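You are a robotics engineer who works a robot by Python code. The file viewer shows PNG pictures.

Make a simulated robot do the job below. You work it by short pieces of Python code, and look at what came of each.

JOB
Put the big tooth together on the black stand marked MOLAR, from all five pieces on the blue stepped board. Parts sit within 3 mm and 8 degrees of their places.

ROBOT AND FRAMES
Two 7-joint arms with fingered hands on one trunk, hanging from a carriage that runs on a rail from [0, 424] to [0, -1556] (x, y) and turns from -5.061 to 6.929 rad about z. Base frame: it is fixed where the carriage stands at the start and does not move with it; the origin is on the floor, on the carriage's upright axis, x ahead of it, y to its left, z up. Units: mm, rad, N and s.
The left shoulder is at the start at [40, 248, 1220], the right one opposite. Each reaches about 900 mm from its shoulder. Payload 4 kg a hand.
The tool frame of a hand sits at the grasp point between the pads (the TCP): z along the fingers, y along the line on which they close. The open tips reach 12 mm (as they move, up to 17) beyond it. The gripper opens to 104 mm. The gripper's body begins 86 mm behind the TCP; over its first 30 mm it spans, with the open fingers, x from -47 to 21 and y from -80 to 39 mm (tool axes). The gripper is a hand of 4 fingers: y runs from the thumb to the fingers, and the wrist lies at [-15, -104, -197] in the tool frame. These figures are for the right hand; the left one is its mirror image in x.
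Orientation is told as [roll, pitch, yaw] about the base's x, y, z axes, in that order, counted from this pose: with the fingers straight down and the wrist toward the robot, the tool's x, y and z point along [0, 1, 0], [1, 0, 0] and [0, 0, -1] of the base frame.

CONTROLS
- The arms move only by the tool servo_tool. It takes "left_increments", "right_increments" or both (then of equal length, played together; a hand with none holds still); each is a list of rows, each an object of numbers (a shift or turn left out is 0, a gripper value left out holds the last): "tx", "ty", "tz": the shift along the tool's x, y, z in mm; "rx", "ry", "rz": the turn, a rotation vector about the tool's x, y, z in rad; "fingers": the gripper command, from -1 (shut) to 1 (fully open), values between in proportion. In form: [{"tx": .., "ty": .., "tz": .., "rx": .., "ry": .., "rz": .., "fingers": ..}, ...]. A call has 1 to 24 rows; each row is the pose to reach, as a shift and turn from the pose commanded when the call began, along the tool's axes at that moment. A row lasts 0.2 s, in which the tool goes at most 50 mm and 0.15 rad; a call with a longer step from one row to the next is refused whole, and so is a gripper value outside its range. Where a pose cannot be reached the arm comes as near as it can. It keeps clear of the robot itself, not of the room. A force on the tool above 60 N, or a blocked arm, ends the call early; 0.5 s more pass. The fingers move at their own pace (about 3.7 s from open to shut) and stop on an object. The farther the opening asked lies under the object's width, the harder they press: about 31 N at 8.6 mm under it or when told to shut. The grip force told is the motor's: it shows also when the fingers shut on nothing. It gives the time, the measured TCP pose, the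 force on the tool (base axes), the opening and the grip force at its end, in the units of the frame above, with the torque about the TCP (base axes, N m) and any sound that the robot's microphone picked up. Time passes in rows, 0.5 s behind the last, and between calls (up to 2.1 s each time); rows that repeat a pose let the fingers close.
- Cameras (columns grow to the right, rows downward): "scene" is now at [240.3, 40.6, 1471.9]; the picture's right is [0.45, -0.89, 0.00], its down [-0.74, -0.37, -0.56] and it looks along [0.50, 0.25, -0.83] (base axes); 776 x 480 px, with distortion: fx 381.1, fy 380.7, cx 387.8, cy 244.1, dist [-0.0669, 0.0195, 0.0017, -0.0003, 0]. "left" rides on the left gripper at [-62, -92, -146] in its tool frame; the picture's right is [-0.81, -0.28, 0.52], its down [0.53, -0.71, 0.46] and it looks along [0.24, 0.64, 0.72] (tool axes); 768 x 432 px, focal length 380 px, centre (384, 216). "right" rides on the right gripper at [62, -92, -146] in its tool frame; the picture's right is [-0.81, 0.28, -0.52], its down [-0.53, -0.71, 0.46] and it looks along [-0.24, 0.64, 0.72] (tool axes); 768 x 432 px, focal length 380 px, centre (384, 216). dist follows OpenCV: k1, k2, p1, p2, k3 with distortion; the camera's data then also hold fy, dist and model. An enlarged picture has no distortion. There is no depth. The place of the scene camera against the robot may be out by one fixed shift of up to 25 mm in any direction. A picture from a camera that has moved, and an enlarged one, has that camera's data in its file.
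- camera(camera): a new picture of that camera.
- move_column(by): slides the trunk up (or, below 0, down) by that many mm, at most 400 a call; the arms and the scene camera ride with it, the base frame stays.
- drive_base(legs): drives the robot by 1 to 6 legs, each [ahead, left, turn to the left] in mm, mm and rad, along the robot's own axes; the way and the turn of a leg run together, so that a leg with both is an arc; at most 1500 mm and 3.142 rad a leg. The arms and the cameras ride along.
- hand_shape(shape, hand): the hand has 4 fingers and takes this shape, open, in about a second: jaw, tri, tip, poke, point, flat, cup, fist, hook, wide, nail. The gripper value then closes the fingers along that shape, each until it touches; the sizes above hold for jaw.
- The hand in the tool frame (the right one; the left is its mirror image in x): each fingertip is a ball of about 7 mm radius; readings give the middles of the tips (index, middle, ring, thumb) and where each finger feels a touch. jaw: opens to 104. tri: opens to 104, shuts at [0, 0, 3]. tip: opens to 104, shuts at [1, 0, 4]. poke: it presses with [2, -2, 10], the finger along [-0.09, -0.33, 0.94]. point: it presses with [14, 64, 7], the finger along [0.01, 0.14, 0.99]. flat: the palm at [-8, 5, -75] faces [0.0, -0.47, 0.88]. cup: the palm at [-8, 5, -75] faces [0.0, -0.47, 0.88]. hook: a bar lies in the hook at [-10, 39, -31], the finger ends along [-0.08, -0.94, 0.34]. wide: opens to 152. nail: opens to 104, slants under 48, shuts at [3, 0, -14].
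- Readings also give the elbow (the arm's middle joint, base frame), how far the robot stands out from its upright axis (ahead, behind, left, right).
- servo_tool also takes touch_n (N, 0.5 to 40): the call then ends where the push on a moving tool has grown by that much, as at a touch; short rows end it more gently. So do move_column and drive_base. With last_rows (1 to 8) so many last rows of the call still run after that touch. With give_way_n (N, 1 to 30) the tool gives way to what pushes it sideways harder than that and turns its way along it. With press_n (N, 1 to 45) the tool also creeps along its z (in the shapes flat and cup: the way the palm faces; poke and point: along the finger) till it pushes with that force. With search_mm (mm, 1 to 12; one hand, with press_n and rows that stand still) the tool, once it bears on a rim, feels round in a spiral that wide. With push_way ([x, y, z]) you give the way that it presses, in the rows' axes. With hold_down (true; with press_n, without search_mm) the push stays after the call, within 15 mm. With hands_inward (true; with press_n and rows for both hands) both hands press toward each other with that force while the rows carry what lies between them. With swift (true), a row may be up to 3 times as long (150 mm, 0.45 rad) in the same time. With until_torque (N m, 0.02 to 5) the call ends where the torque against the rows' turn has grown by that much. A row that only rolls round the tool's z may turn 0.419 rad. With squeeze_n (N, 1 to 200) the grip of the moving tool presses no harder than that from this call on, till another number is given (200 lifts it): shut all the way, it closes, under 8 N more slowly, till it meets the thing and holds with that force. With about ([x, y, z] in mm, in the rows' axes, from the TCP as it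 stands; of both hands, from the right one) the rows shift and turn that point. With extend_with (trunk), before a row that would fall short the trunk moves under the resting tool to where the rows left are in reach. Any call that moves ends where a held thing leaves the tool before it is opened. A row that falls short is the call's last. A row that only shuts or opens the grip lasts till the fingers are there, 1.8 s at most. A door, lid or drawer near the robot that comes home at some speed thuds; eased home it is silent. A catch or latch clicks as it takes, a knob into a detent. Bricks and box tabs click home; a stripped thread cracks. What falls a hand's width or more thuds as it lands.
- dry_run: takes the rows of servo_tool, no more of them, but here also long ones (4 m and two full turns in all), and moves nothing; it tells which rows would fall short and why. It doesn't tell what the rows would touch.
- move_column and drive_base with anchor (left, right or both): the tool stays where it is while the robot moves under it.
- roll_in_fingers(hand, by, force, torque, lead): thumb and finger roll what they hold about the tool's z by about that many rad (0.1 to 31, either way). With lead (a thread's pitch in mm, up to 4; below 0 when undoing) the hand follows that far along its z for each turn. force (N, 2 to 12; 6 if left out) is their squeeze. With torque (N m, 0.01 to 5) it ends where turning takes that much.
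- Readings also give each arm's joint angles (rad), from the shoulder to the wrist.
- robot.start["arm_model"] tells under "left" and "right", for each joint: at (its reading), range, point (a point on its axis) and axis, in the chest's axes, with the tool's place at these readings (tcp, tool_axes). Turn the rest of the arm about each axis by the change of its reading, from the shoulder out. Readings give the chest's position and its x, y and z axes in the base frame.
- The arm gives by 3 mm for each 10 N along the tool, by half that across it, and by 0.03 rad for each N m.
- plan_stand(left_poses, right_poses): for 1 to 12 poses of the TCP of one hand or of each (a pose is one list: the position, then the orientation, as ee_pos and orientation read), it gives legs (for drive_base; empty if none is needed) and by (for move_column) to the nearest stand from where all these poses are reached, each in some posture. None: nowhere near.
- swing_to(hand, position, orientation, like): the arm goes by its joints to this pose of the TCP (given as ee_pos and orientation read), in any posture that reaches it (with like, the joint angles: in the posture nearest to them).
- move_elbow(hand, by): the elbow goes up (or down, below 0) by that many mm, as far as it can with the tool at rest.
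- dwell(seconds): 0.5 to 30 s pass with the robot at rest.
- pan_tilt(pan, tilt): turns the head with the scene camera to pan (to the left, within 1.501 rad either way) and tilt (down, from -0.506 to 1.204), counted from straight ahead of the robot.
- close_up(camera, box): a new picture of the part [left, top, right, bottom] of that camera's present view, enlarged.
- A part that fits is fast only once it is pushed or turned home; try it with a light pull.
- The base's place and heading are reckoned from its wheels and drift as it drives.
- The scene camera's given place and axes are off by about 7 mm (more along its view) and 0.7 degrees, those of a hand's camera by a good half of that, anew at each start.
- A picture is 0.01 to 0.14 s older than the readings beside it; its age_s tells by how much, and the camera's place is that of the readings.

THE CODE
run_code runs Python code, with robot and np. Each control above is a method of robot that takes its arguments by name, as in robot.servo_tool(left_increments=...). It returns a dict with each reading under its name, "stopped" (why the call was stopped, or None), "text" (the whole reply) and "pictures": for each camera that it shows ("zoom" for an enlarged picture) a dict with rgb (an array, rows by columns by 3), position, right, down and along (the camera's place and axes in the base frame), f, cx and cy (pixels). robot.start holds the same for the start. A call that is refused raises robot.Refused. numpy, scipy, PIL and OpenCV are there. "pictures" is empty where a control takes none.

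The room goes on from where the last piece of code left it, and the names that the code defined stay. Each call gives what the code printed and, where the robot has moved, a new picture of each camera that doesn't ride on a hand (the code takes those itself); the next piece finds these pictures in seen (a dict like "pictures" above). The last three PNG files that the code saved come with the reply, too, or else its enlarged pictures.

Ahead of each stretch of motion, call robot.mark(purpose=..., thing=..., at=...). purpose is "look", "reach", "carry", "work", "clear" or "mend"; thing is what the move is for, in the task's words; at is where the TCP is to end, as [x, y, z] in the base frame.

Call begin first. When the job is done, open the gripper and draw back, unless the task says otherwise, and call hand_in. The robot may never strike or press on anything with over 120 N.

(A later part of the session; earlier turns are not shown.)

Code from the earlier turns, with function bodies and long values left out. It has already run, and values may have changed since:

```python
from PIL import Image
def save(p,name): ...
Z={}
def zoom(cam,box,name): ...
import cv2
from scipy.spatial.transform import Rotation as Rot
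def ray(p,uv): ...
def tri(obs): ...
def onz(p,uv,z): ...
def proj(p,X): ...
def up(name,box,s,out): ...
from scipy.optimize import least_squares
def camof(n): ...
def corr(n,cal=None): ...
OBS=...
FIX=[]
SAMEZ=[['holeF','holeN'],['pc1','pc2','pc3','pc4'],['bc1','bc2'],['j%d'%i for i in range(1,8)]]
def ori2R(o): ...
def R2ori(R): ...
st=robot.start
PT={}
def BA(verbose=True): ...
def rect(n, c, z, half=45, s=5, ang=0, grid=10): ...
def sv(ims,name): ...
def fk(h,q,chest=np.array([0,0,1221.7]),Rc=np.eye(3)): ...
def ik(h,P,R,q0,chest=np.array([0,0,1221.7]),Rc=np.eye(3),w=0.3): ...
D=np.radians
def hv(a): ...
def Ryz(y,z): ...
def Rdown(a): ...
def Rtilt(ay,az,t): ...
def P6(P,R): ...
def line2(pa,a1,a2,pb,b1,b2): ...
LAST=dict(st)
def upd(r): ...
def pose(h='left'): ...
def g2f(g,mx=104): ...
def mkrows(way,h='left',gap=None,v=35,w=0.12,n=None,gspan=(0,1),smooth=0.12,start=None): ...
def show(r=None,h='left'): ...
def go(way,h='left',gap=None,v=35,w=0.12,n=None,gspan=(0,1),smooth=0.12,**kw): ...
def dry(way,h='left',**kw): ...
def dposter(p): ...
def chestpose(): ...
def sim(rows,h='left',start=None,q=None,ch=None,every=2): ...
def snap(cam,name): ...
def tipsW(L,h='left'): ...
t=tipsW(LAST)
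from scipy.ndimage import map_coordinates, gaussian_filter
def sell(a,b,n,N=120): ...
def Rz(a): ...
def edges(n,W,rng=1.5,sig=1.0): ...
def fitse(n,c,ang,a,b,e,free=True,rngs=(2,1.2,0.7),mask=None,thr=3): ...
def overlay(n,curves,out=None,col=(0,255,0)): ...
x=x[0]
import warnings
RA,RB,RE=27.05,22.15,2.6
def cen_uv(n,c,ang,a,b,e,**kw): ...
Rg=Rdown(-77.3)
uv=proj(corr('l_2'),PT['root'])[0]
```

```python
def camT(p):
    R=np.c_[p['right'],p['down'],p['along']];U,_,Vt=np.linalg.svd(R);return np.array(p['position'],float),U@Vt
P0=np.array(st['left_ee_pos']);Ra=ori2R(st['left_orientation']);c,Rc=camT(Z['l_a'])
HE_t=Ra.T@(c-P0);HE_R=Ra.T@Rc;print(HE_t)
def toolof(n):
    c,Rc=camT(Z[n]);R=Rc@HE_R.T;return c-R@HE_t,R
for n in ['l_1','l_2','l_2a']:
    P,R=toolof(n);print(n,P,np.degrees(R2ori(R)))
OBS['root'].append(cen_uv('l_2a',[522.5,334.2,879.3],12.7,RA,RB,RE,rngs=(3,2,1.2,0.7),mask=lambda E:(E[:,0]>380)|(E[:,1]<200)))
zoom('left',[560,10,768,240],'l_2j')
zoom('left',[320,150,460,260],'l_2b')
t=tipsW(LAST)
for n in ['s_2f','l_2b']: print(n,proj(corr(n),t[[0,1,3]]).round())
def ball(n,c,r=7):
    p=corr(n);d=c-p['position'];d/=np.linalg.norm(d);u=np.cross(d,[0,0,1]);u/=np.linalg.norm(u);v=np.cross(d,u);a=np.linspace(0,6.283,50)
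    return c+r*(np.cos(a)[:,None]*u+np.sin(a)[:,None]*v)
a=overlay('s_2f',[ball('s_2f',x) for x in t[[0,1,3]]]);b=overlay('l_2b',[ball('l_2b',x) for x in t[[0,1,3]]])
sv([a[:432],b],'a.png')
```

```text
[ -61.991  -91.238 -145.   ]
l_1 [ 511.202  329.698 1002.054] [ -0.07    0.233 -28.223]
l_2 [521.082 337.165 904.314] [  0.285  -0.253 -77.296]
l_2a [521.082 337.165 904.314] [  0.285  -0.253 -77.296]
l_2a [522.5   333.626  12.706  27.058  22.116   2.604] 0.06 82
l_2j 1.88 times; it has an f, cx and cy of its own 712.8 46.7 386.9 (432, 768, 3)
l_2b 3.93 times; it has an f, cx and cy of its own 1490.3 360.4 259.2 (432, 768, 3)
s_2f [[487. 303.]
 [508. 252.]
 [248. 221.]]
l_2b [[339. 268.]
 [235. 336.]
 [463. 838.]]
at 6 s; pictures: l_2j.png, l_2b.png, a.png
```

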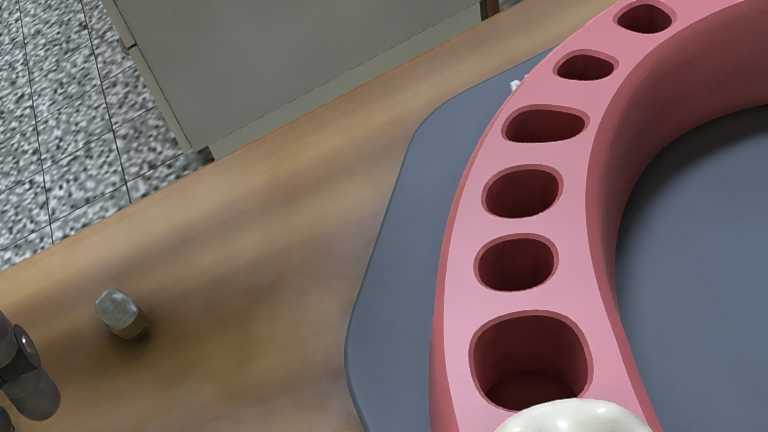

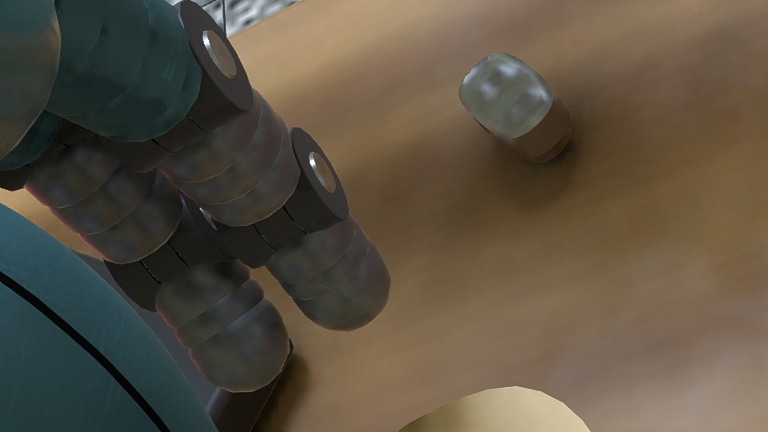

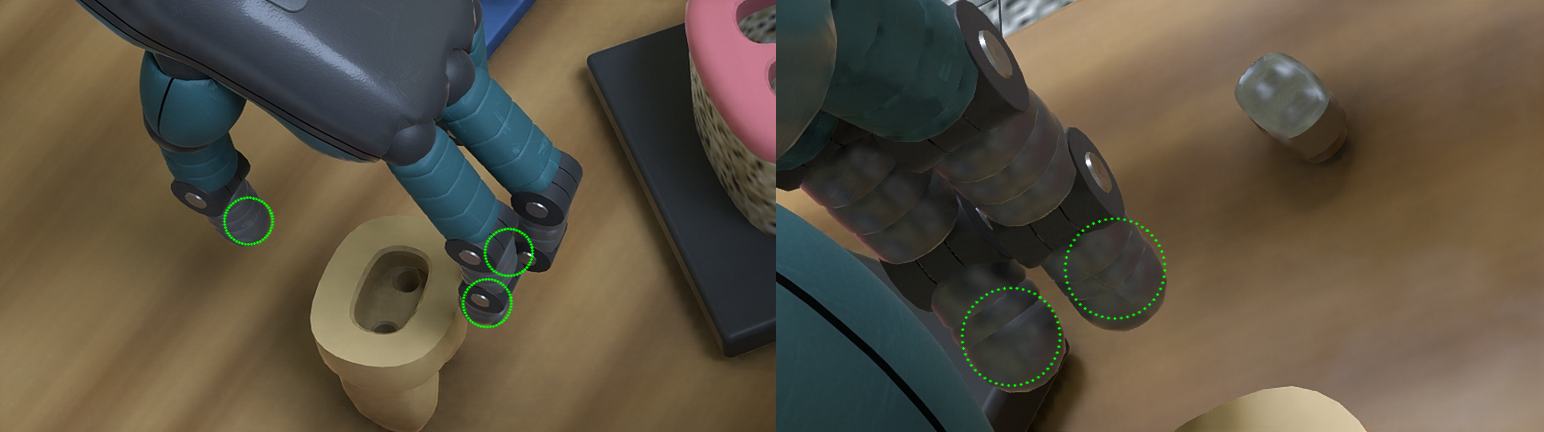

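```python
HE_t=np.array([-62,-92,-146.])
def tipsN(n,L): P,R=toolof(n);return P+np.array(L['left_fingertips'])@R.T
t=tipsN('l_2b',LAST)
FIX+= [('l_2b',(338,278),t[0],0.7),('l_2b',(239,340),t[1],0.7),('s_2f',(244,220),t[3],1.0)]
for k,uv in zip(['j1','j2','j3','j4','j5','j6'],[(531,360),(516,262),(522,191),(545,125),(586,65),(645,17)]): OBS[k].append(('l_2j',uv))
OBS['fill'].append(('l_2b',(507,94)))
OBS['pin4']=[('s_2f',(470,257)),('l_2b',(219,53))]
OBS['pin5']=[('s_2f',(481,300)),('l_2b',(321,172))]
BA()
hc=(PT['holeF']+PT['holeN'])/2
for k,ns in [('holeF',['s_b','l_t','r_a']),('holeN',['s_b','l_t','r_a','l_1s'])]:
    for n in ns: print(k,n,fitse(n,PT[k],51.2,12.3,17,2.6,rngs=(0.7,0.5)))
sv([overlay(n,[sell(12.3,17,2.6)@Rz(51.2).T+PT[k] for k in ('holeF','holeN')]) for n in ('r_a','l_1s')],'a.png')
```

```text
scene [  2.261 -10.086  10.941] [ 0.856  0.449 -0.375]
left [-0.432  2.104 -2.722] [0.071 0.427 0.073]
right [-3.401  4.434 -2.062] [-0.467 -0.471 -0.115]
holeF [667.8 275.3 887.6] [0.18, 0.48, 0.5]
holeN [650.4 253.9 887.7] [0.19, 0.04, 0.11, 0.3]
pc1 [576.2 248.1 832. ] [0.62, 0.44, 1.22, 0.27]
pc2 [661.2 181.4 832.1] [0.25, 0.33, 0.07, 0.25]
pc3 [656.9 348.3 832.1] [0.3, 0.34, 0.33, 0.43]
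pc4 [740.8 280.5 832.1] [0.29, 0.26]
fill [516.  219.3 833.6] [0.75, 0.27, 0.25, 0.26, 0.3]
root [522.3 333.7 879.3] [0.19, 0.37, 0.09, 0.16]
white [690.1 411.6 860.6] [0.02, 0.02]
bc1 [625.9 386.7 824.9] [0.45, 0.44]
bc2 [886.7 380.3 824.9] [0.24, 0.38, 0.14]
tc [909.  148.1 815.7] [0.34, 0.45, 0.16, 0.32]
j1 [403.  321.2 865.7] [0.39, 0.14, 0.48]
j2 [393.9 292.9 865.7] [0.23, 0.28, 0.11]
j3 [383.2 271.7 865.6] [0.24, 0.33, 0.12, 0.1]
j4 [369.4 253.1 865.6] [0.44, 0.34, 0.17]
j5 [352.6 239.2 865.8] [0.35, 0.31, 0.01]
j6 [334.5 231.7 865.6] [0.54, 0.28, 0.26]
j7 [314.9 231.7 865.6] [0.41, 0.28]
h1 [701.7 521.6 868.9] [0.13, 0.14]
h2 [681.6 522.  868.9] [0.09, 0.1]
sc [646.2 493.4 868.9] [0.17, 0.19]
sb [646.4 494.1 825. ] [0.46, 0.38]
ptip [750.4 506.6 877.2] [0.32, 0.31]
pin1 [ 536.6  297.7 1034.3] [0.05, 0.05]
pin2 [ 541.5  296.6 1009.4] [0.06, 0.06]
pin3 [ 463.6  345.1 1019.2] [0.02, 0.01]
canal [532.2 335.9 868.9] [0.14, 0.42, 0.36]
pin4 [513.5 290.3 939.7] [0.11, 0.11]
pin5 [515.2 291.5 914. ] [0.02, 0.02]
[array([-1.8,  0.5]), array([-0.3, -0.4]), array([ 1.1, -1.8]), array([ 0.3, -0.9]), array([0.4, 1. ])]
holeF s_b (array([668.343, 275.553,  51.334,  11.932,  16.176,   2.798]), 0.08, 120)
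holeF l_t (array([668.199, 274.962,  49.035,  10.963,  16.369,   2.619]), 0.08, 120)
holeF r_a (array([668.132, 275.293,  51.417,  12.06 ,  16.507,   2.635]), 0.08, 120)
holeN s_b (array([650.604, 253.734,  50.795,  11.064,  16.324,   2.567]), 0.04, 120)
holeN l_t (array([650.969, 253.792,  49.353,  11.27 ,  16.387,   2.544]), 0.07, 120)
holeN r_a (array([651.117, 254.03 ,  51.142,  11.958,  16.494,   2.693]), 0.06, 120)
holeN l_1s (array([651.637, 253.883,  50.618,  12.14 ,  16.424,   2.7  ]), 0.05, 120)
at 6 s; pictures: a.png
```

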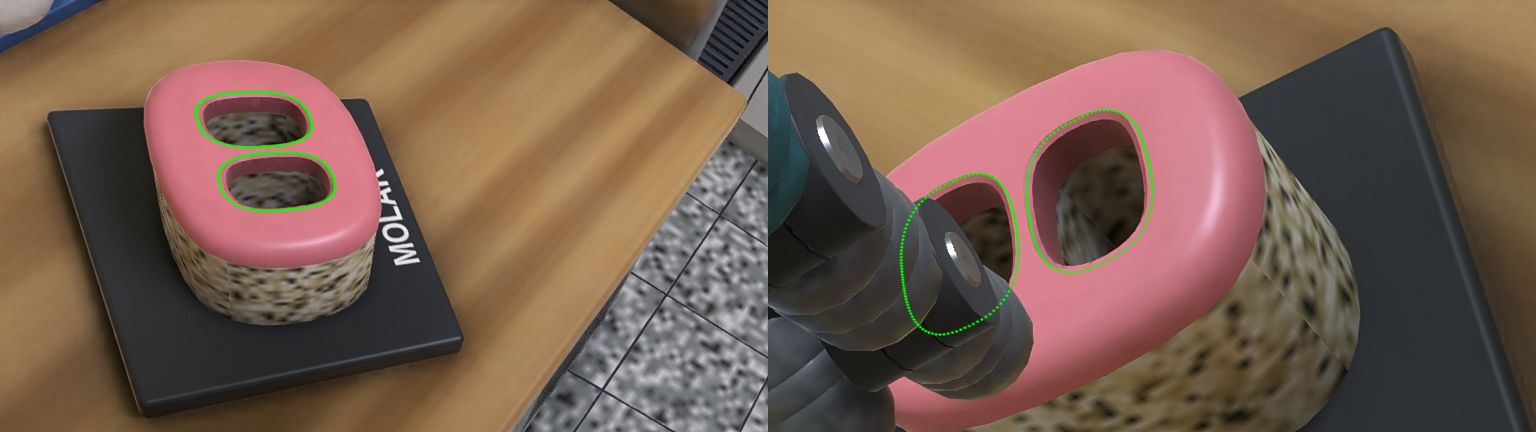

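```python
ST=np.array([659.6,264.6,887.6]);AS=51.2
def pose(h='left'):
    P=np.array(LAST[h+'_ee_pos'],float);R=ori2R(LAST[h+'_orientation'])
    if h=='left':
        Z['l_tmp']=robot.camera(camera='left')['pictures']['left'];P2,R2=toolof('l_tmp')
        P=(P+P2)/2;R=Rot.from_matrix([R,R2]).mean().as_matrix()
    return P,R
r=go([([522.3,333.7,877.6],Rg)],gap=56,v=10)
print(pose()[0])
r=upd(robot.servo_tool(left_increments=[{'fingers':g2f(32)}]*2,squeeze_n=10));show();print(r['text'])
snap('left','l_3')
zoom('left',[300,170,520,350],'l_3a')
zoom('scene',[255,215,365,295],'s_3f')
```

```text
t 7.1 stopped None pos [523.3, 332.2, 876.2] ori [  0.1   0.2 -77.1] F [0.3, -0.4, 0.5] gap 56.3 grip 0.0 
 elbow [166.0, 473.7, 1021.1] q [0.442, 0.78, -0.271, 1.529, 1.428, -1.518, -1.133] chest [0.5, -0.2, 1221.2] 
 tips [[-8.7, 35.0, 4.0], [9.6, 36.2, 4.9], [24.4, -7.2, -55.1], [0.4, -36.1, 3.2]]
[523.695 331.601 876.193]
t 8.5 stopped None pos [523.0, 332.3, 875.9] ori [  0.1   0.2 -77.1] F [-0.2, 0.8, -0.2] gap 38.8 grip 10.4 
 elbow [168.1, 472.5, 1018.7] q [0.44, 0.782, -0.271, 1.529, 1.428, -1.517, -1.131] chest [0.4, -0.2, 1221.2] 
 tips [[-9.1, 25.9, 3.5], [8.1, 26.6, 3.1], [25.1, -6.7, -62.2], [0.2, -27.8, 3.8]]
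t: 8.5
left_ee_pos: [523.0, 332.3, 875.9]
left_orientation: [0.002, 0.004, -1.345]
left_ft_force: [-0.2, 0.8, -0.2]
left_mean force: [-0.25, 0.1, 0.0]
left_wrist_torque: [0.01, -0.02, 0.01]
left_finger_gap: 38.8
left_grasp_force: 10.4
left_shape: tri
left_fingertips: [[-9.1, 25.9, 3.5], [8.1, 26.6, 3.1], [25.1, -6.7, -62.2], [0.2, -27.8, 3.8]]
left_touch: [[-9.4, 21.6, 4.6], [8.3, 21.9, 3.0], -, [0.4, -22.0, 3.4]]
left_joint angles: [0.44, 0.782, -0.271, 1.529, 1.428, -1.517, -1.131]
left_elbow: [168.1, 472.5, 1018.7]
right_ee_pos: [560.9, 48.2, 1074.1]
right_orientation: [0.001, 0.0, 0.0]
right_ft_force: [-0.1, -0.8, -0.1]
right_mean force: [0.05, -0.31, 0.11]
right_wrist_torque: [-0.01, 0.02, 0.02]
right_finger_gap: 103.5
right_grasp_force: 0.1
right_shape: jaw
right_fingertips: [[6.8, 57.8, 3.2], [-10.9, 59.0, 4.2], [-28.7, 59.4, -0.1], [0.7, -59.0, 2.1]]
right_joint angles: [0.894, -0.147, -0.665, 1.642, 0.042, -1.927, 0.691]
right_elbow: [301.5, -182.0, 1040.1]
left joints allow a turn about the tool's z of: [2.094, -3.316]
trunk travel left (down, up): [-342.0, 421.0]
robot x, y, heading: [2.2, 1.0, -0.0]
stands out: [637.0, 94.0, 546.0, 312.0]
chest position: [0.4, -0.2, 1221.2]
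chest axes: [[1.0, 0.0, 0.0], [0.0, 1.0, 0.0], [0.0, 0.0, 1.0]]
head pan, tilt: [0.469, 0.974]
l_3a 2.40 times; it has an f, cx and cy of its own 910.8 321.6 110.4 (432, 768, 3)
s_3f 5.95 times; it has an f, cx and cy of its own 2269.2 854.4 175.4 (481, 776, 3)
at 8 s; pictures: scene, l_3.png, l_3a.png, s_3f.png
```

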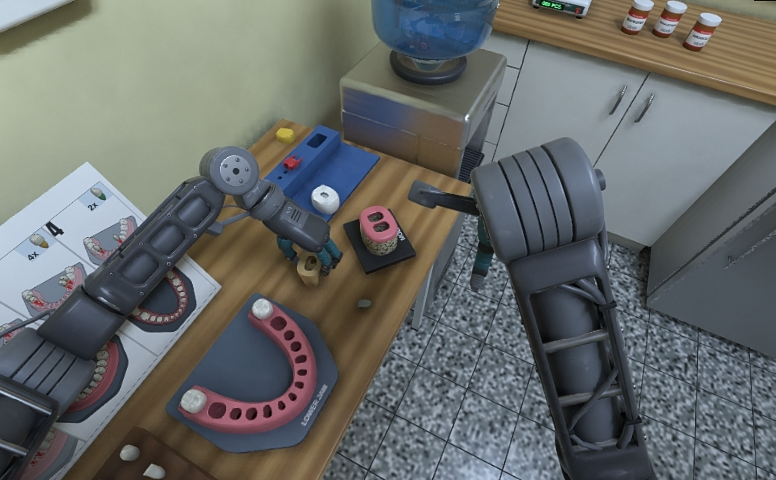

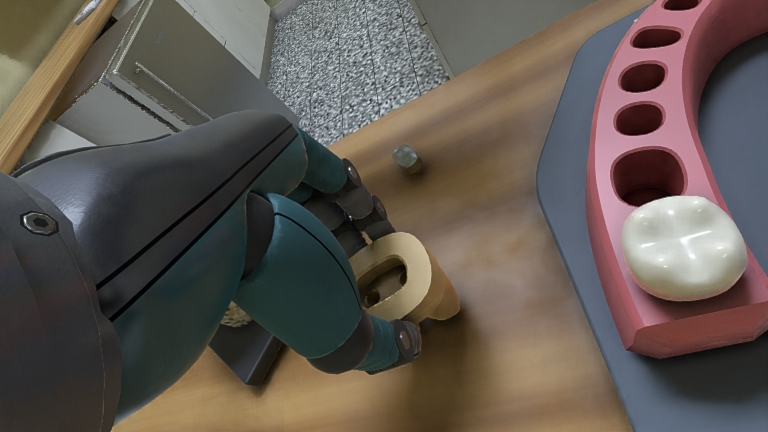

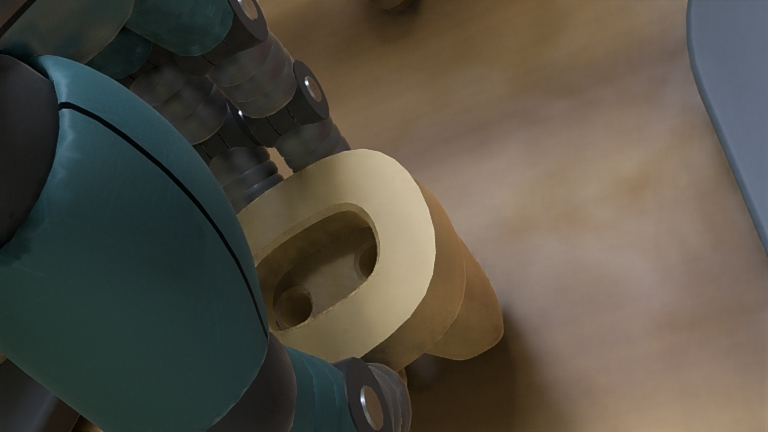

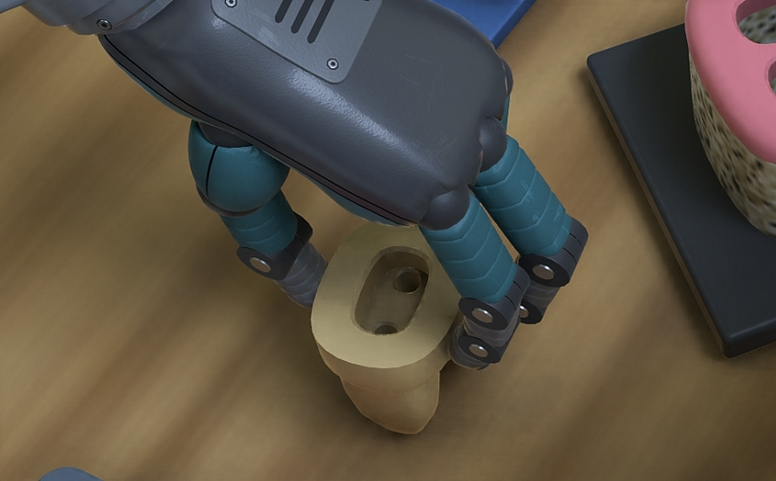

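```python
def fit6(views,model,P,R,rngs=(2,1.2,0.7),thr=3,prior=(0.05,0.05)):
    x=np.zeros(6);P=np.array(P,float)
    M=lambda x:model@(Rot.from_rotvec(D(x[3:])).as_matrix()@R).T+P+x[:3]
    for rg in rngs:
        EE=[]
        for n,mask in views:
            E,g,nr,sc=edges(n,M(x),rg);w=(g>thr)*1.
            if mask is not None:w*=mask(E)
            EE.append((corr(n),E,w,nr,sc))
        f=lambda y:np.r_[np.concatenate([w*((proj(p,M(y))-E)*nr).sum(1)/sc for p,E,w,nr,sc in EE]),y[:3]*prior[0],y[3:]*prior[1]]
        s=least_squares(f,x,loss='cauchy',f_scale=0.2);x=s.x
    R2=Rot.from_rotvec(D(x[3:])).as_matrix()@R
    print('fit',(P+x[:3]).round(2),Rot.from_matrix(R2).as_euler('xyz',degrees=True).round(2),'res',np.median(np.abs(s.fun[s.fun!=0])).round(2))
    return P+x[:3],R2
ROOT=sell(RA,RB,RE)
Pr,Rr=fit6([('l_3a',lambda E:(E[:,0]>350)|(E[:,1]<200)),('s_3f',lambda E:(E[:,1]>340)|(E[:,0]<350))],ROOT,PT['root'],Rz(12.7))
CMD={'left':(np.array([523.3,332.2,875.9]),ori2R(D([0,0.1,-77.2])))}
def go(way,h='left',gap=None,v=35,w=0.12,n=None,gspan=(0,1),smooth=0.12,hold=0,**kw):
    rows=mkrows(way,h,gap,v,w,n,gspan,smooth,start=CMD[h]);rows+=[rows[-1]]*hold;assert len(rows)<=24,len(rows)
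    r=upd(robot.servo_tool(**{h+'_increments':rows},**kw));show(h=h)
    for k in r:
        if 'sound' in k or k.endswith('touch') or 'short' in k: print(k,r[k])
    if r['stopped'] or 'press_n' in kw or 'give_way_n' in kw: CMD[h]=pose(h)
    else: CMD[h]=(np.array(way[-1][0],float),way[-1][1])
    return r
Pc,Rc=CMD['left'];off=Rc.T@(Pr-Pc);print('root top in tool',off)
Rp=Rdown(AS-90);Ph=ST+[0,0,64]-Rp@off;print(Ph)
robot.mark(purpose='carry',thing='root piece of the big tooth',at=[660,264,899])
r=go([(Pc+[0,0,60],Rc),(Pc+[45,-22,98],Rdown(-64)),(Ph+[0,0,24],Rp),(Ph,Rp)],v=22,smooth=0.09)
snap('left','l_4')
zoom('left',[320,210,540,390],'l_4a')
zoom('scene',[330,170,430,250],'s_4')
zoom('right',[20,20,200,190],'r_4')
```

```text
fit [521.69 332.15 881.02] [ 1.32 -0.7  11.09] res 0.14
root top in tool [-1.583 -0.322 -5.116]
[660.843 265.632 946.484]
t 12.0 stopped None pos [660.5, 265.6, 947.1] ori [ -0.2   0.2 -39. ] F [-0.5, 0.6, -0.3] gap 38.7 grip 9.7 
 elbow [259.9, 407.4, 1040.4] q [0.784, 0.557, -0.428, 1.37, 1.0, -1.346, -0.4] chest [0.3, -0.2, 1221.2] 
 tips [[-9.1, 25.9, 3.5], [8.1, 26.6, 3.1], [24.7, -5.0, -65.3], [0.2, -27.8, 3.8]]
left_touch [[-8.9, 21.4, 4.0], [8.6, 22.3, 3.3], None, [-0.1, -22.0, 2.3]]
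l_4a 2.40 times; it has an f, cx and cy of its own 910.8 273.6 14.4 (432, 768, 3)
s_4 5.97 times; it has an f, cx and cy of its own 2276.5 434.9 445.5 (481, 776, 3)
r_4 2.54 times; it has an f, cx and cy of its own 964.3 975.8 498.1 (432, 768, 3)
at 12 s; pictures: scene, l_4a.png, s_4.png, r_4.png
```

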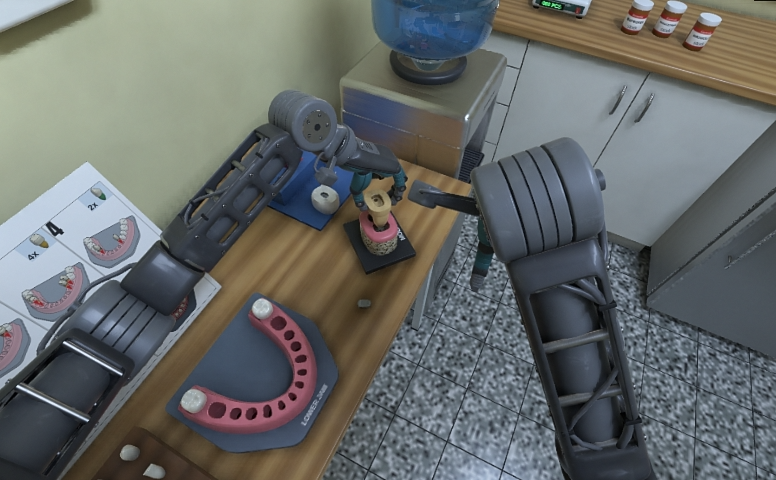

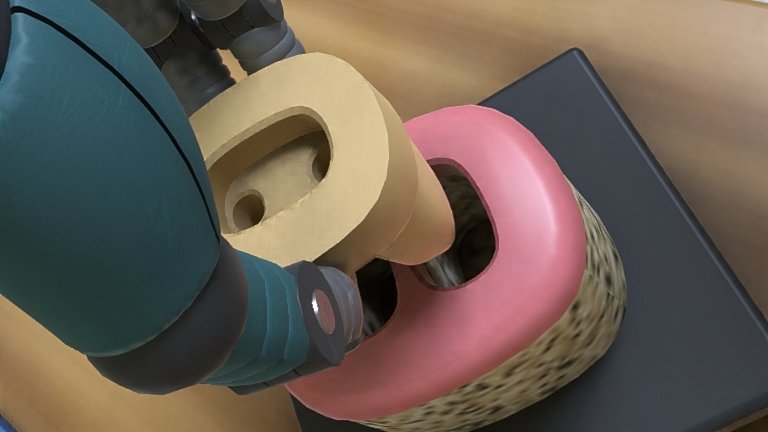

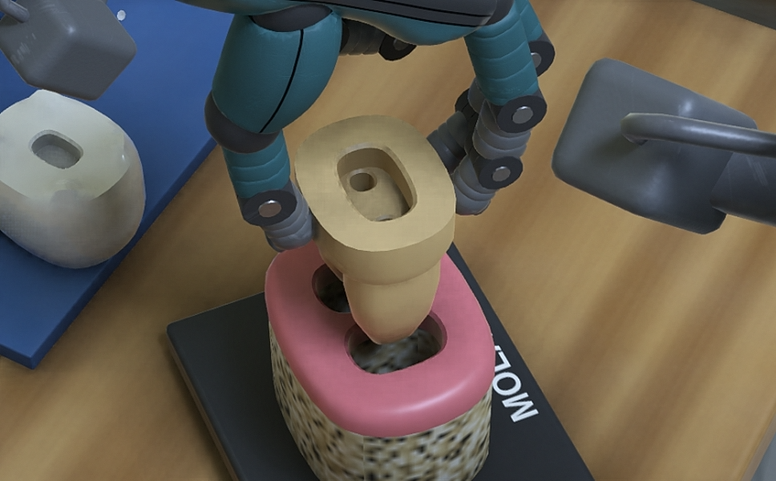

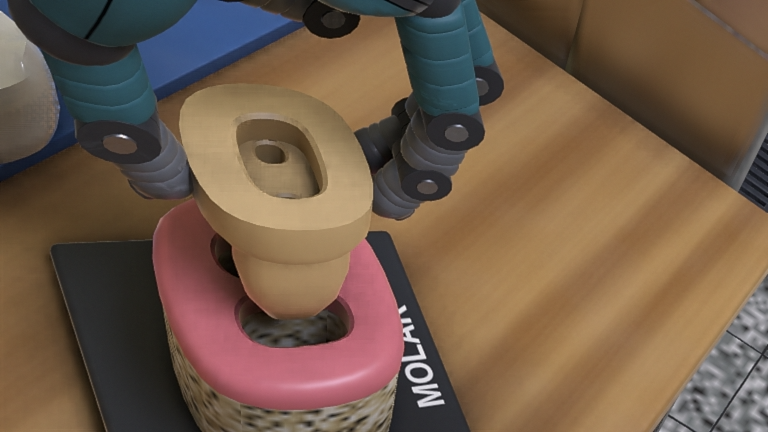

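```python
Pr,Rr=fit6([('l_4a',lambda E:(E[:,0]>330)|((E[:,1]<130)&(E[:,0]>200))),('s_4',None),('r_4',None)],ROOT,ST+[0,0,63],Rz(AS-1),rngs=(3,2,1.2,0.7))
for n in ('l_4a','s_4','r_4'): print(n,fitse(n,Pr,AS,RA,RB,RE,free=False,mask=(lambda E:(E[:,0]>330)|((E[:,1]<130)&(E[:,0]>200))) if n[0]=='l' else None))
HOLES=lambda:[sell(12.3,16.8,2.65)@Rz(AS).T+ST+s*13.7*hv(AS) for s in (1,-1)]
sv([overlay(n,[ROOT@Rr.T+Pr]+HOLES()) for n in ('l_4a','r_4')],'a.png')
```

```text
fit [659.67 265.09 949.9 ] [ 0.3  -0.27 51.34] res 0.13
l_4a (array([659.803, 265.029,  50.822,  27.05 ,  22.149,   2.598]), 0.06, 60)
s_4 (array([659.324, 265.502,  50.666,  27.051,  21.974,   2.602]), 0.06, 119)
r_4 (array([659.674, 264.993,  50.992,  27.053,  22.145,   2.603]), 0.11, 120)
at 12 s; pictures: a.png
```

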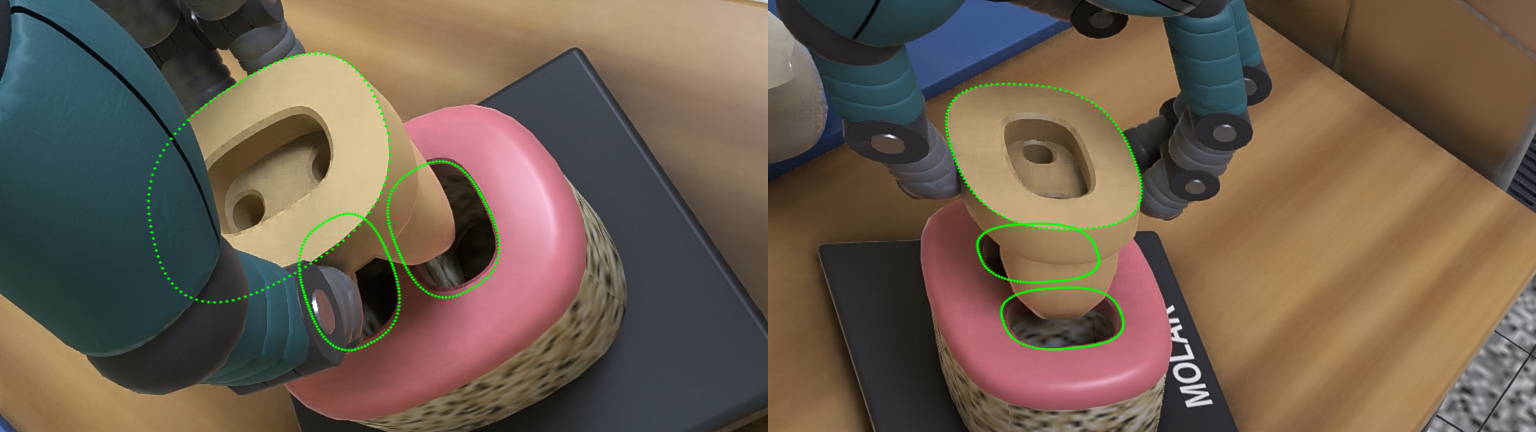

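```python
Pc,Rc=CMD['left']
r=go([(Pc+[-0.1,-0.4,-49.5],Rc)],v=5,touch_n=4)
print(r['text'][:300])
zoom('left',[300,180,520,360],'l_5a')
zoom('scene',[330,180,430,260],'s_5')
zoom('right',[20,40,200,210],'r_5')
Pr,Rr=fit6([('l_5a',lambda E:(E[:,0]>380)|((E[:,1]<200)&(E[:,0]>250))),('s_5',None),('r_5',None)],ROOT,ST+[0,0,15],Rz(AS),rngs=(3,2,1.2,0.7))
```

```text
t 15.1 stopped stopped in row 13 (left hand): the force on the tool changed by as much as was asked; the commanded pose now lies on the row's line, as far along as the tool got pos [659.9, 264.6, 902.9] ori [ -0.2   0.2 -39. ] F [-0.7, -1.7, -0.4] gap 38.6 grip 10.0 
 elbow [250.4, 406.5, 1025.9] q [0.73, 0.543, -0.436, 1.332, 0.988, -1.269, -0.442] chest [0.3, -0.5, 1221.2] 
 tips [[-9.1, 25.9, 3.5], [8.1, 26.6, 3.1], [24.7, -5.0, -65.3], [-1.6, -27.8, 2.5]]
left_touch [[-8.0, 22.3, 3.9], [7.4, 22.1, 2.5], None, [-0.8, -21.6, 3.1]]
t: 15.1
left_ee_pos: [659.9, 264.6, 902.9]
left_orientation: [-0.003, 0.003, -0.68]
left_ft_force: [-0.7, -1.7, -0.4]
left_wrist_torque: [-0.04, -0.01, 0.0]
left_finger_gap: 38.6
left_grasp_force: 10.0
left_shape: tri
left_fingertips: [[-9.1, 25.9, 3.5], [8.1, 26.6, 3.1], [24.7, -5.0, -65.3], [-1.6,
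l_5a 2.40 times; it has an f, cx and cy of its own 910.8 321.6 86.4 (432, 768, 3)
s_5 5.99 times; it has an f, cx and cy of its own 2281.4 434.7 385.7 (481, 776, 3)
r_5 2.54 times; it has an f, cx and cy of its own 964.3 975.8 447.2 (432, 768, 3)
fit [660.23 264.95 905.57] [-0.65  0.11 52.51] res 0.18
at 15 s; pictures: scene, l_5a.png, s_5.png, r_5.png
```

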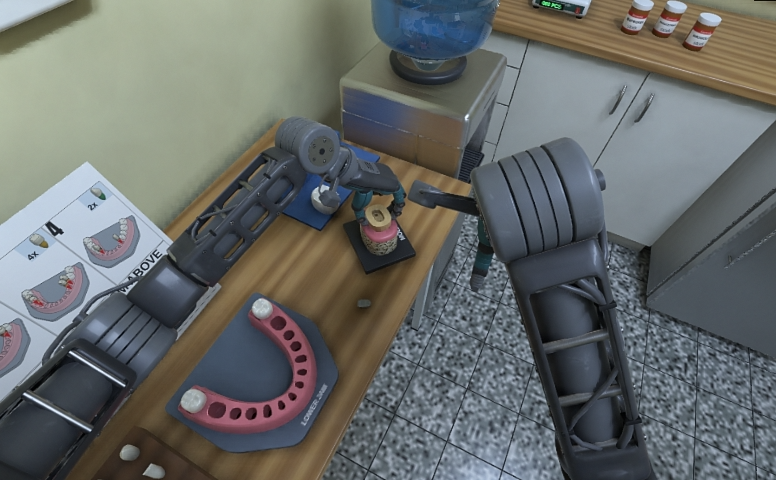

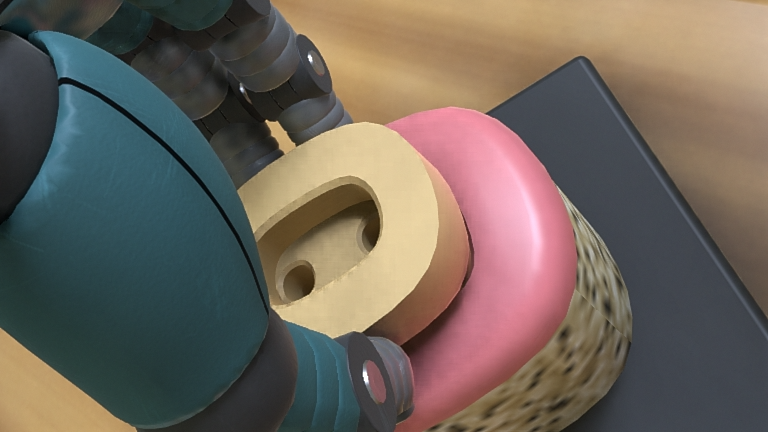

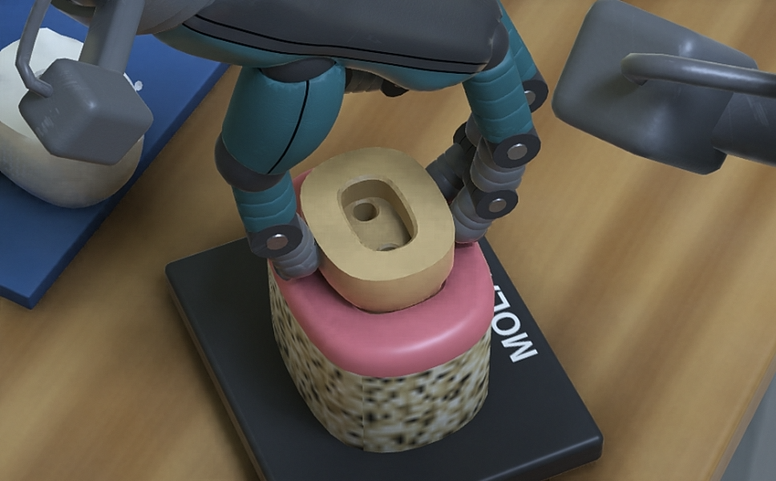

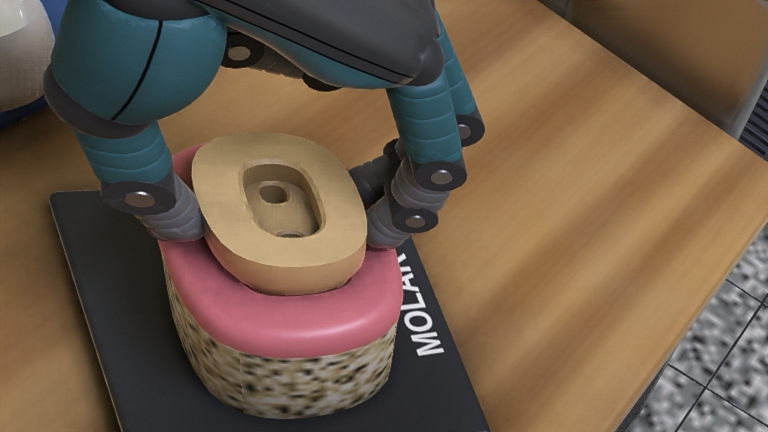

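```python
robot.mark(purpose='work',thing='root piece of the big tooth',at=[660,264,899])
r=upd(robot.servo_tool(left_increments=[{}]*6,press_n=7));show();print(r['text'][:420]);CMD['left']=pose();print(CMD['left'][0])
zoom('left',[300,180,520,360],'l_5a')
zoom('scene',[330,180,430,260],'s_5')
zoom('right',[20,40,200,210],'r_5')
Pr,Rr=fit6([('l_5a',lambda E:(E[:,0]>380)|((E[:,1]<200)&(E[:,0]>250))),('s_5',None),('r_5',None)],ROOT,ST+[0,0,15],Rz(AS),rngs=(3,2,1.2,0.7))
```

```text
t 16.4 stopped None pos [660.6, 265.2, 901.4] ori [ -0.2   0.  -39.1] F [-4.2, -2.5, 6.7] gap 39.3 grip 10.1 
 elbow [252.1, 404.9, 1025.3] q [0.728, 0.543, -0.435, 1.33, 0.99, -1.265, -0.447] chest [0.3, -0.5, 1221.2] 
 tips [[-9.1, 26.0, 4.7], [9.1, 27.2, 3.0], [24.9, -3.6, -65.7], [-1.6, -27.8, 2.5]]
t: 16.4
left_ee_pos: [660.6, 265.2, 901.4]
left_orientation: [-0.003, 0.0, -0.682]
left_ft_force: [-4.2, -2.5, 6.7]
left_mean force: [-2.76, -2.55, 5.19]
left_wrist_torque: [-0.02, 0.01, -0.03]
left_finger_gap: 39.3
left_grasp_force: 10.1
left_shape: tri
left_fingertips: [[-9.1, 26.0, 4.7], [9.1, 27.2, 3.0], [24.9, -3.6, -65.7], [-1.6, -27.8, 2.5]]
left_touch: [[-8.9, 22.2, 4.6], [9.0, 21.3, 3.2], -, [-0.7, -21.5, 3.
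[660.982 264.784 902.01 ]
l_5a 2.40 times; it has an f, cx and cy of its own 910.8 321.6 86.4 (432, 768, 3)
s_5 5.99 times; it has an f, cx and cy of its own 2281.4 434.7 385.7 (481, 776, 3)
r_5 2.54 times; it has an f, cx and cy of its own 964.3 975.8 447.2 (432, 768, 3)
fit [659.87 264.82 905.7 ] [-0.09  0.03 51.73] res 0.16
at 16 s; pictures: scene, l_5a.png, s_5.png, r_5.png
```

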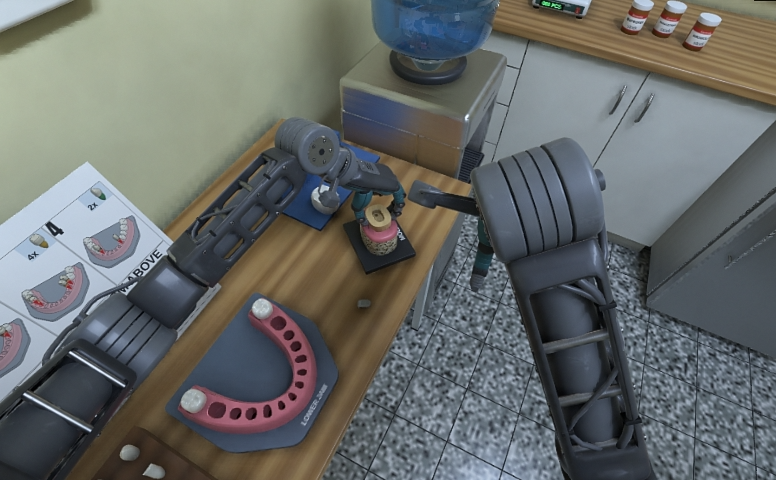

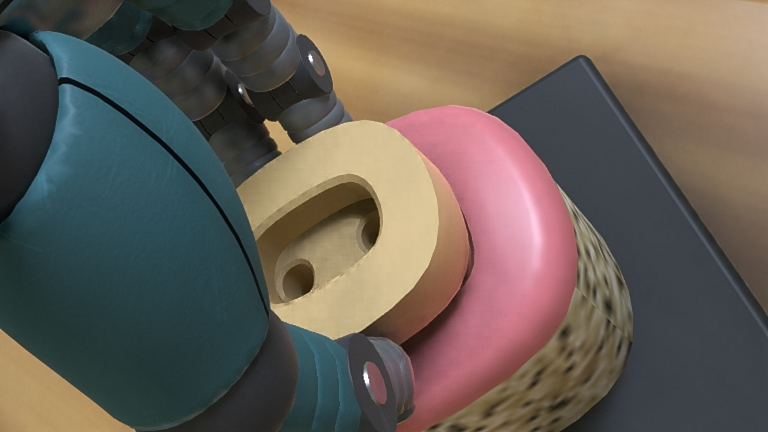

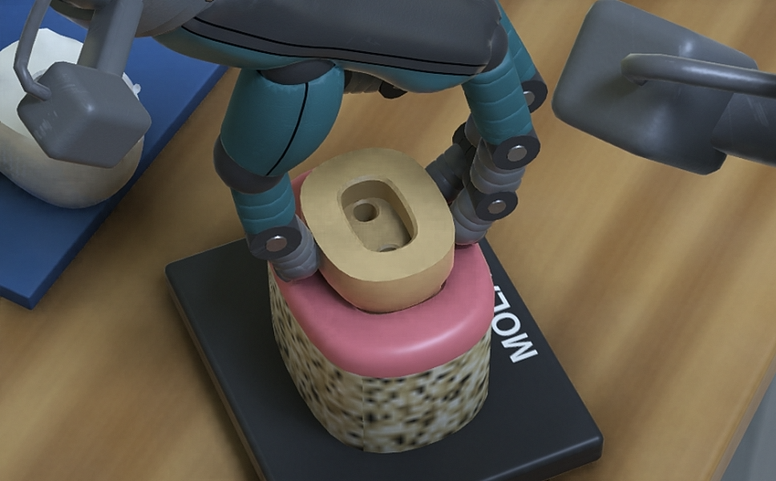

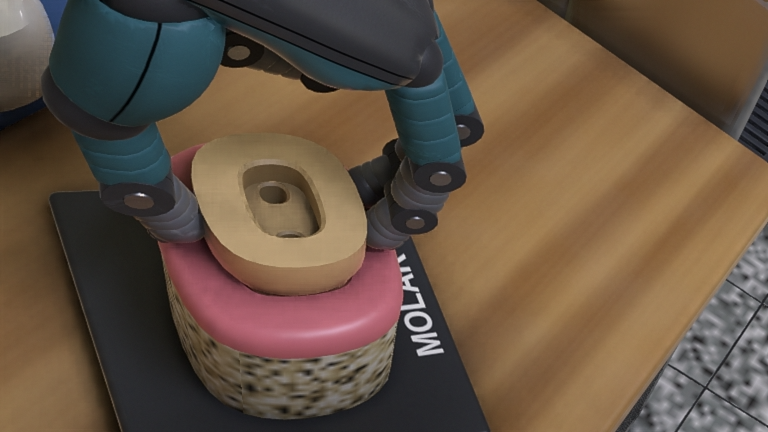

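```python
P4=np.array([659.67,265.05,949.9])
for dz in (14,15,16,17,18):
    out=[]
    for n,m in (('r_4',lambda E:E[:,1]>236),('s_4',lambda E:E[:,1]>258),('l_4a',lambda E:(E[:,0]>385)&(E[:,1]>150))):
        out.append(fitse(n,P4-[0,0,dz],AS,26,21,2.6,free=False,mask=m,rngs=(1.5,1,0.7),thr=1)[0][:2])
    print(dz,out)
cur=[sell(RA,RB,RE)@Rz(AS).T+P4,sell(26,21,RE)@Rz(AS).T+P4-[0,0,15],sell(26,21,RE)@Rz(AS).T+P4-[0,0,18]]
a=overlay('r_4',cur)[60:360,140:420];b=overlay('l_4a',cur)[30:330,200:520]
Image.fromarray(cv2.resize(np.hstack([a,b]),None,fx=2.2,fy=2.2,interpolation=cv2.INTER_CUBIC)).save('a.png')
zoom('left',[380,230,480,340],'l_5b')
zoom('right',[45,110,115,175],'r_5b')
```

```text
14 [array([657.008, 263.878]), array([658.186, 263.556]), array([659.095, 264.349])]
15 [array([657.09 , 264.589]), array([657.167, 264.816]), array([659.726, 264.151])]
16 [array([657.869, 265.169]), array([657.839, 265.218]), array([660.528, 263.599])]
17 [array([658.342, 265.718]), array([658.43 , 265.777]), array([660.918, 263.562])]
18 [array([659.098, 266.006]), array([659.245, 266.143]), array([661.499, 263.423])]
l_5b 3.93 times; it has an f, cx and cy of its own 1490.3 203.3 -55.0 (432, 768, 3)
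r_5b 6.65 times; it has an f, cx and cy of its own 2522.1 2404.4 704.5 (432, 768, 3)
at 16 s; pictures: a.png, l_5b.png, r_5b.png
```

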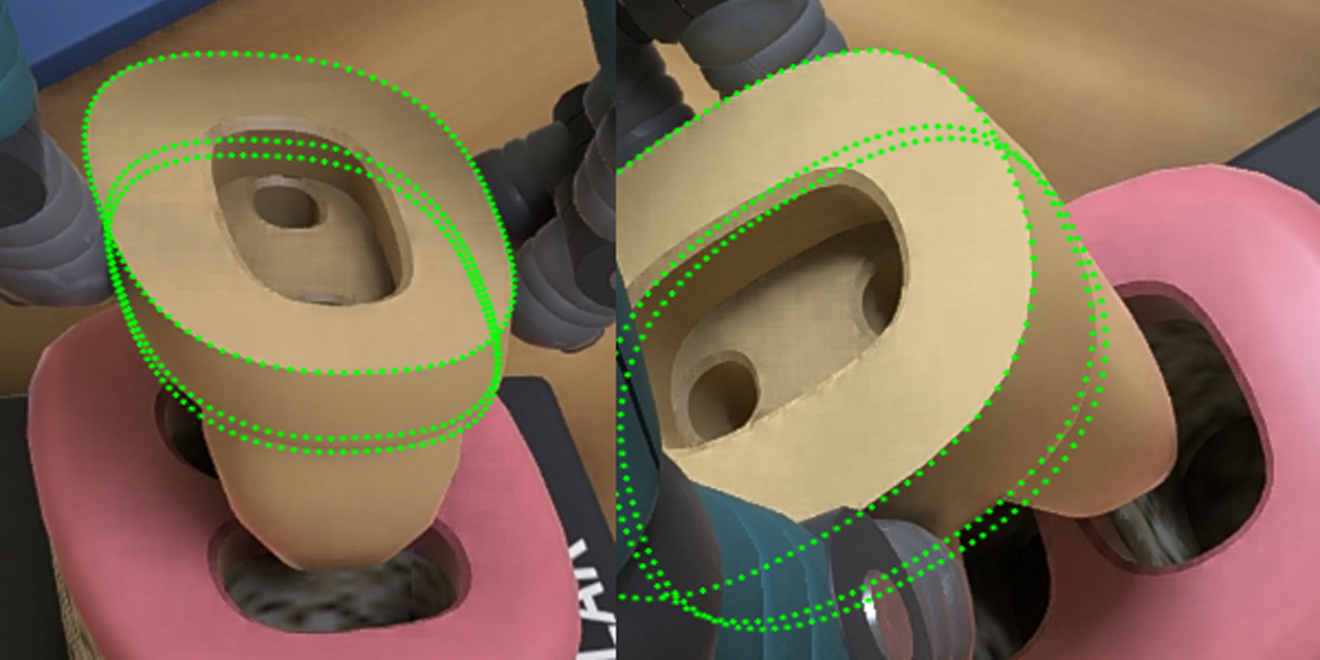

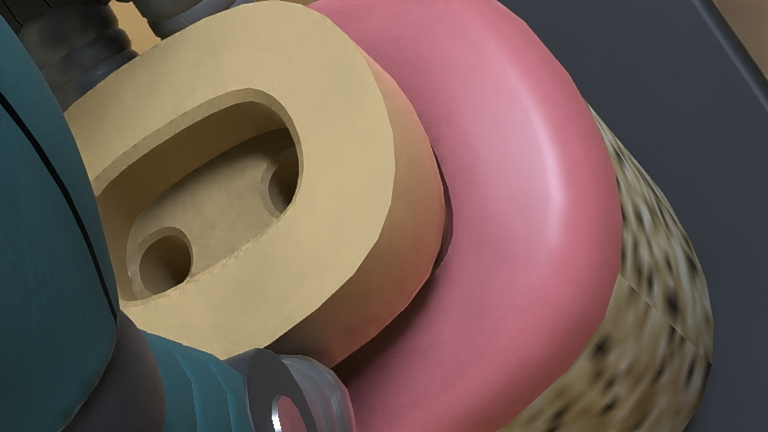

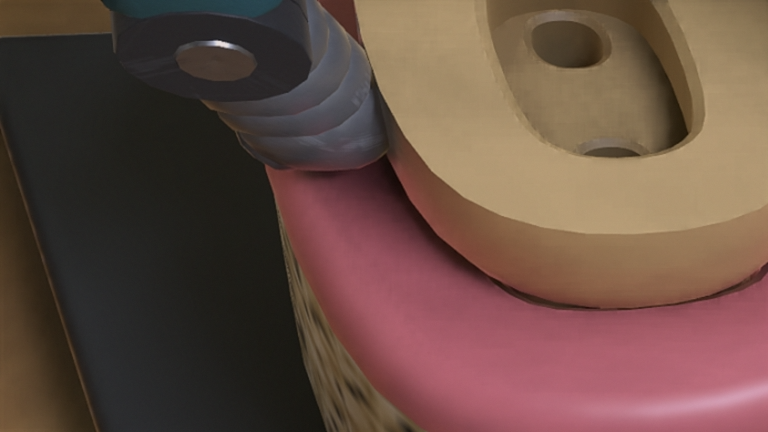

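```python
RT=np.array([659.85,264.8,905.7])
for n,c,a in (('l_1a',[522.3,333.7,879.3],12.7),('l_2a',[522.3,333.7,879.3],12.7),('r_5',RT,AS)):
    print('chamber rim',n,fitse(n,c,a,16,10,2.6,rngs=(0.8,0.5),thr=2))
zp=877.2
t1=onz(corr('s_r'),(450,119),zp);t2=onz(corr('s_r'),(549,172),zp);print(t1,t2,np.linalg.norm(t1-t2),np.degrees(np.arctan2(*(t1-t2)[1::-1])))
aP=82.0;RP=np.c_[hv(aP),np.cross(hv(aP+90),hv(aP)),hv(aP+90)]
def pulp_curves(P,R,a=14,b=8,L=21,H=20):
    cs=[sell(a,b,2.6,60),sell(a,b,2.6,60)+[0,0,H]]
    for s in(1,-1): cs+=[sell(3.6,3.6,2,20)+[10*s,0,0],sell(1.2,1.2,2,10)+[10*s,0,-L]]
    return [c@R.T+P for c in cs]
PP=(t1+t2)/2+21*RP[:,2];print(PP)
a=overlay('s_r',pulp_curves(PP,RP))[60:400,200:600];b=overlay('l_1c',pulp_curves(PP,RP))[40:267,250:480]
sv([cv2.resize(a,(800,680),interpolation=cv2.INTER_CUBIC),cv2.resize(b,(690,680),interpolation=cv2.INTER_CUBIC)],'a.png')
```

```text
chamber rim l_1a (array([522.549, 333.775,  11.661,  15.639,   9.232,   3.078]), 0.1, 120)
chamber rim l_2a (array([522.097, 334.249,  13.023,  16.08 ,   9.271,   2.642]), 0.08, 120)
chamber rim r_5 (array([659.71 , 264.938,  51.779,  16.07 ,   9.315,   2.998]), 0.09, 117)
[753.239 526.467 877.2  ] [750.412 506.333 877.2  ] 20.331348548985382 82.0057491821929
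[731.03  519.322 877.2  ]
at 16 s; pictures: a.png
```

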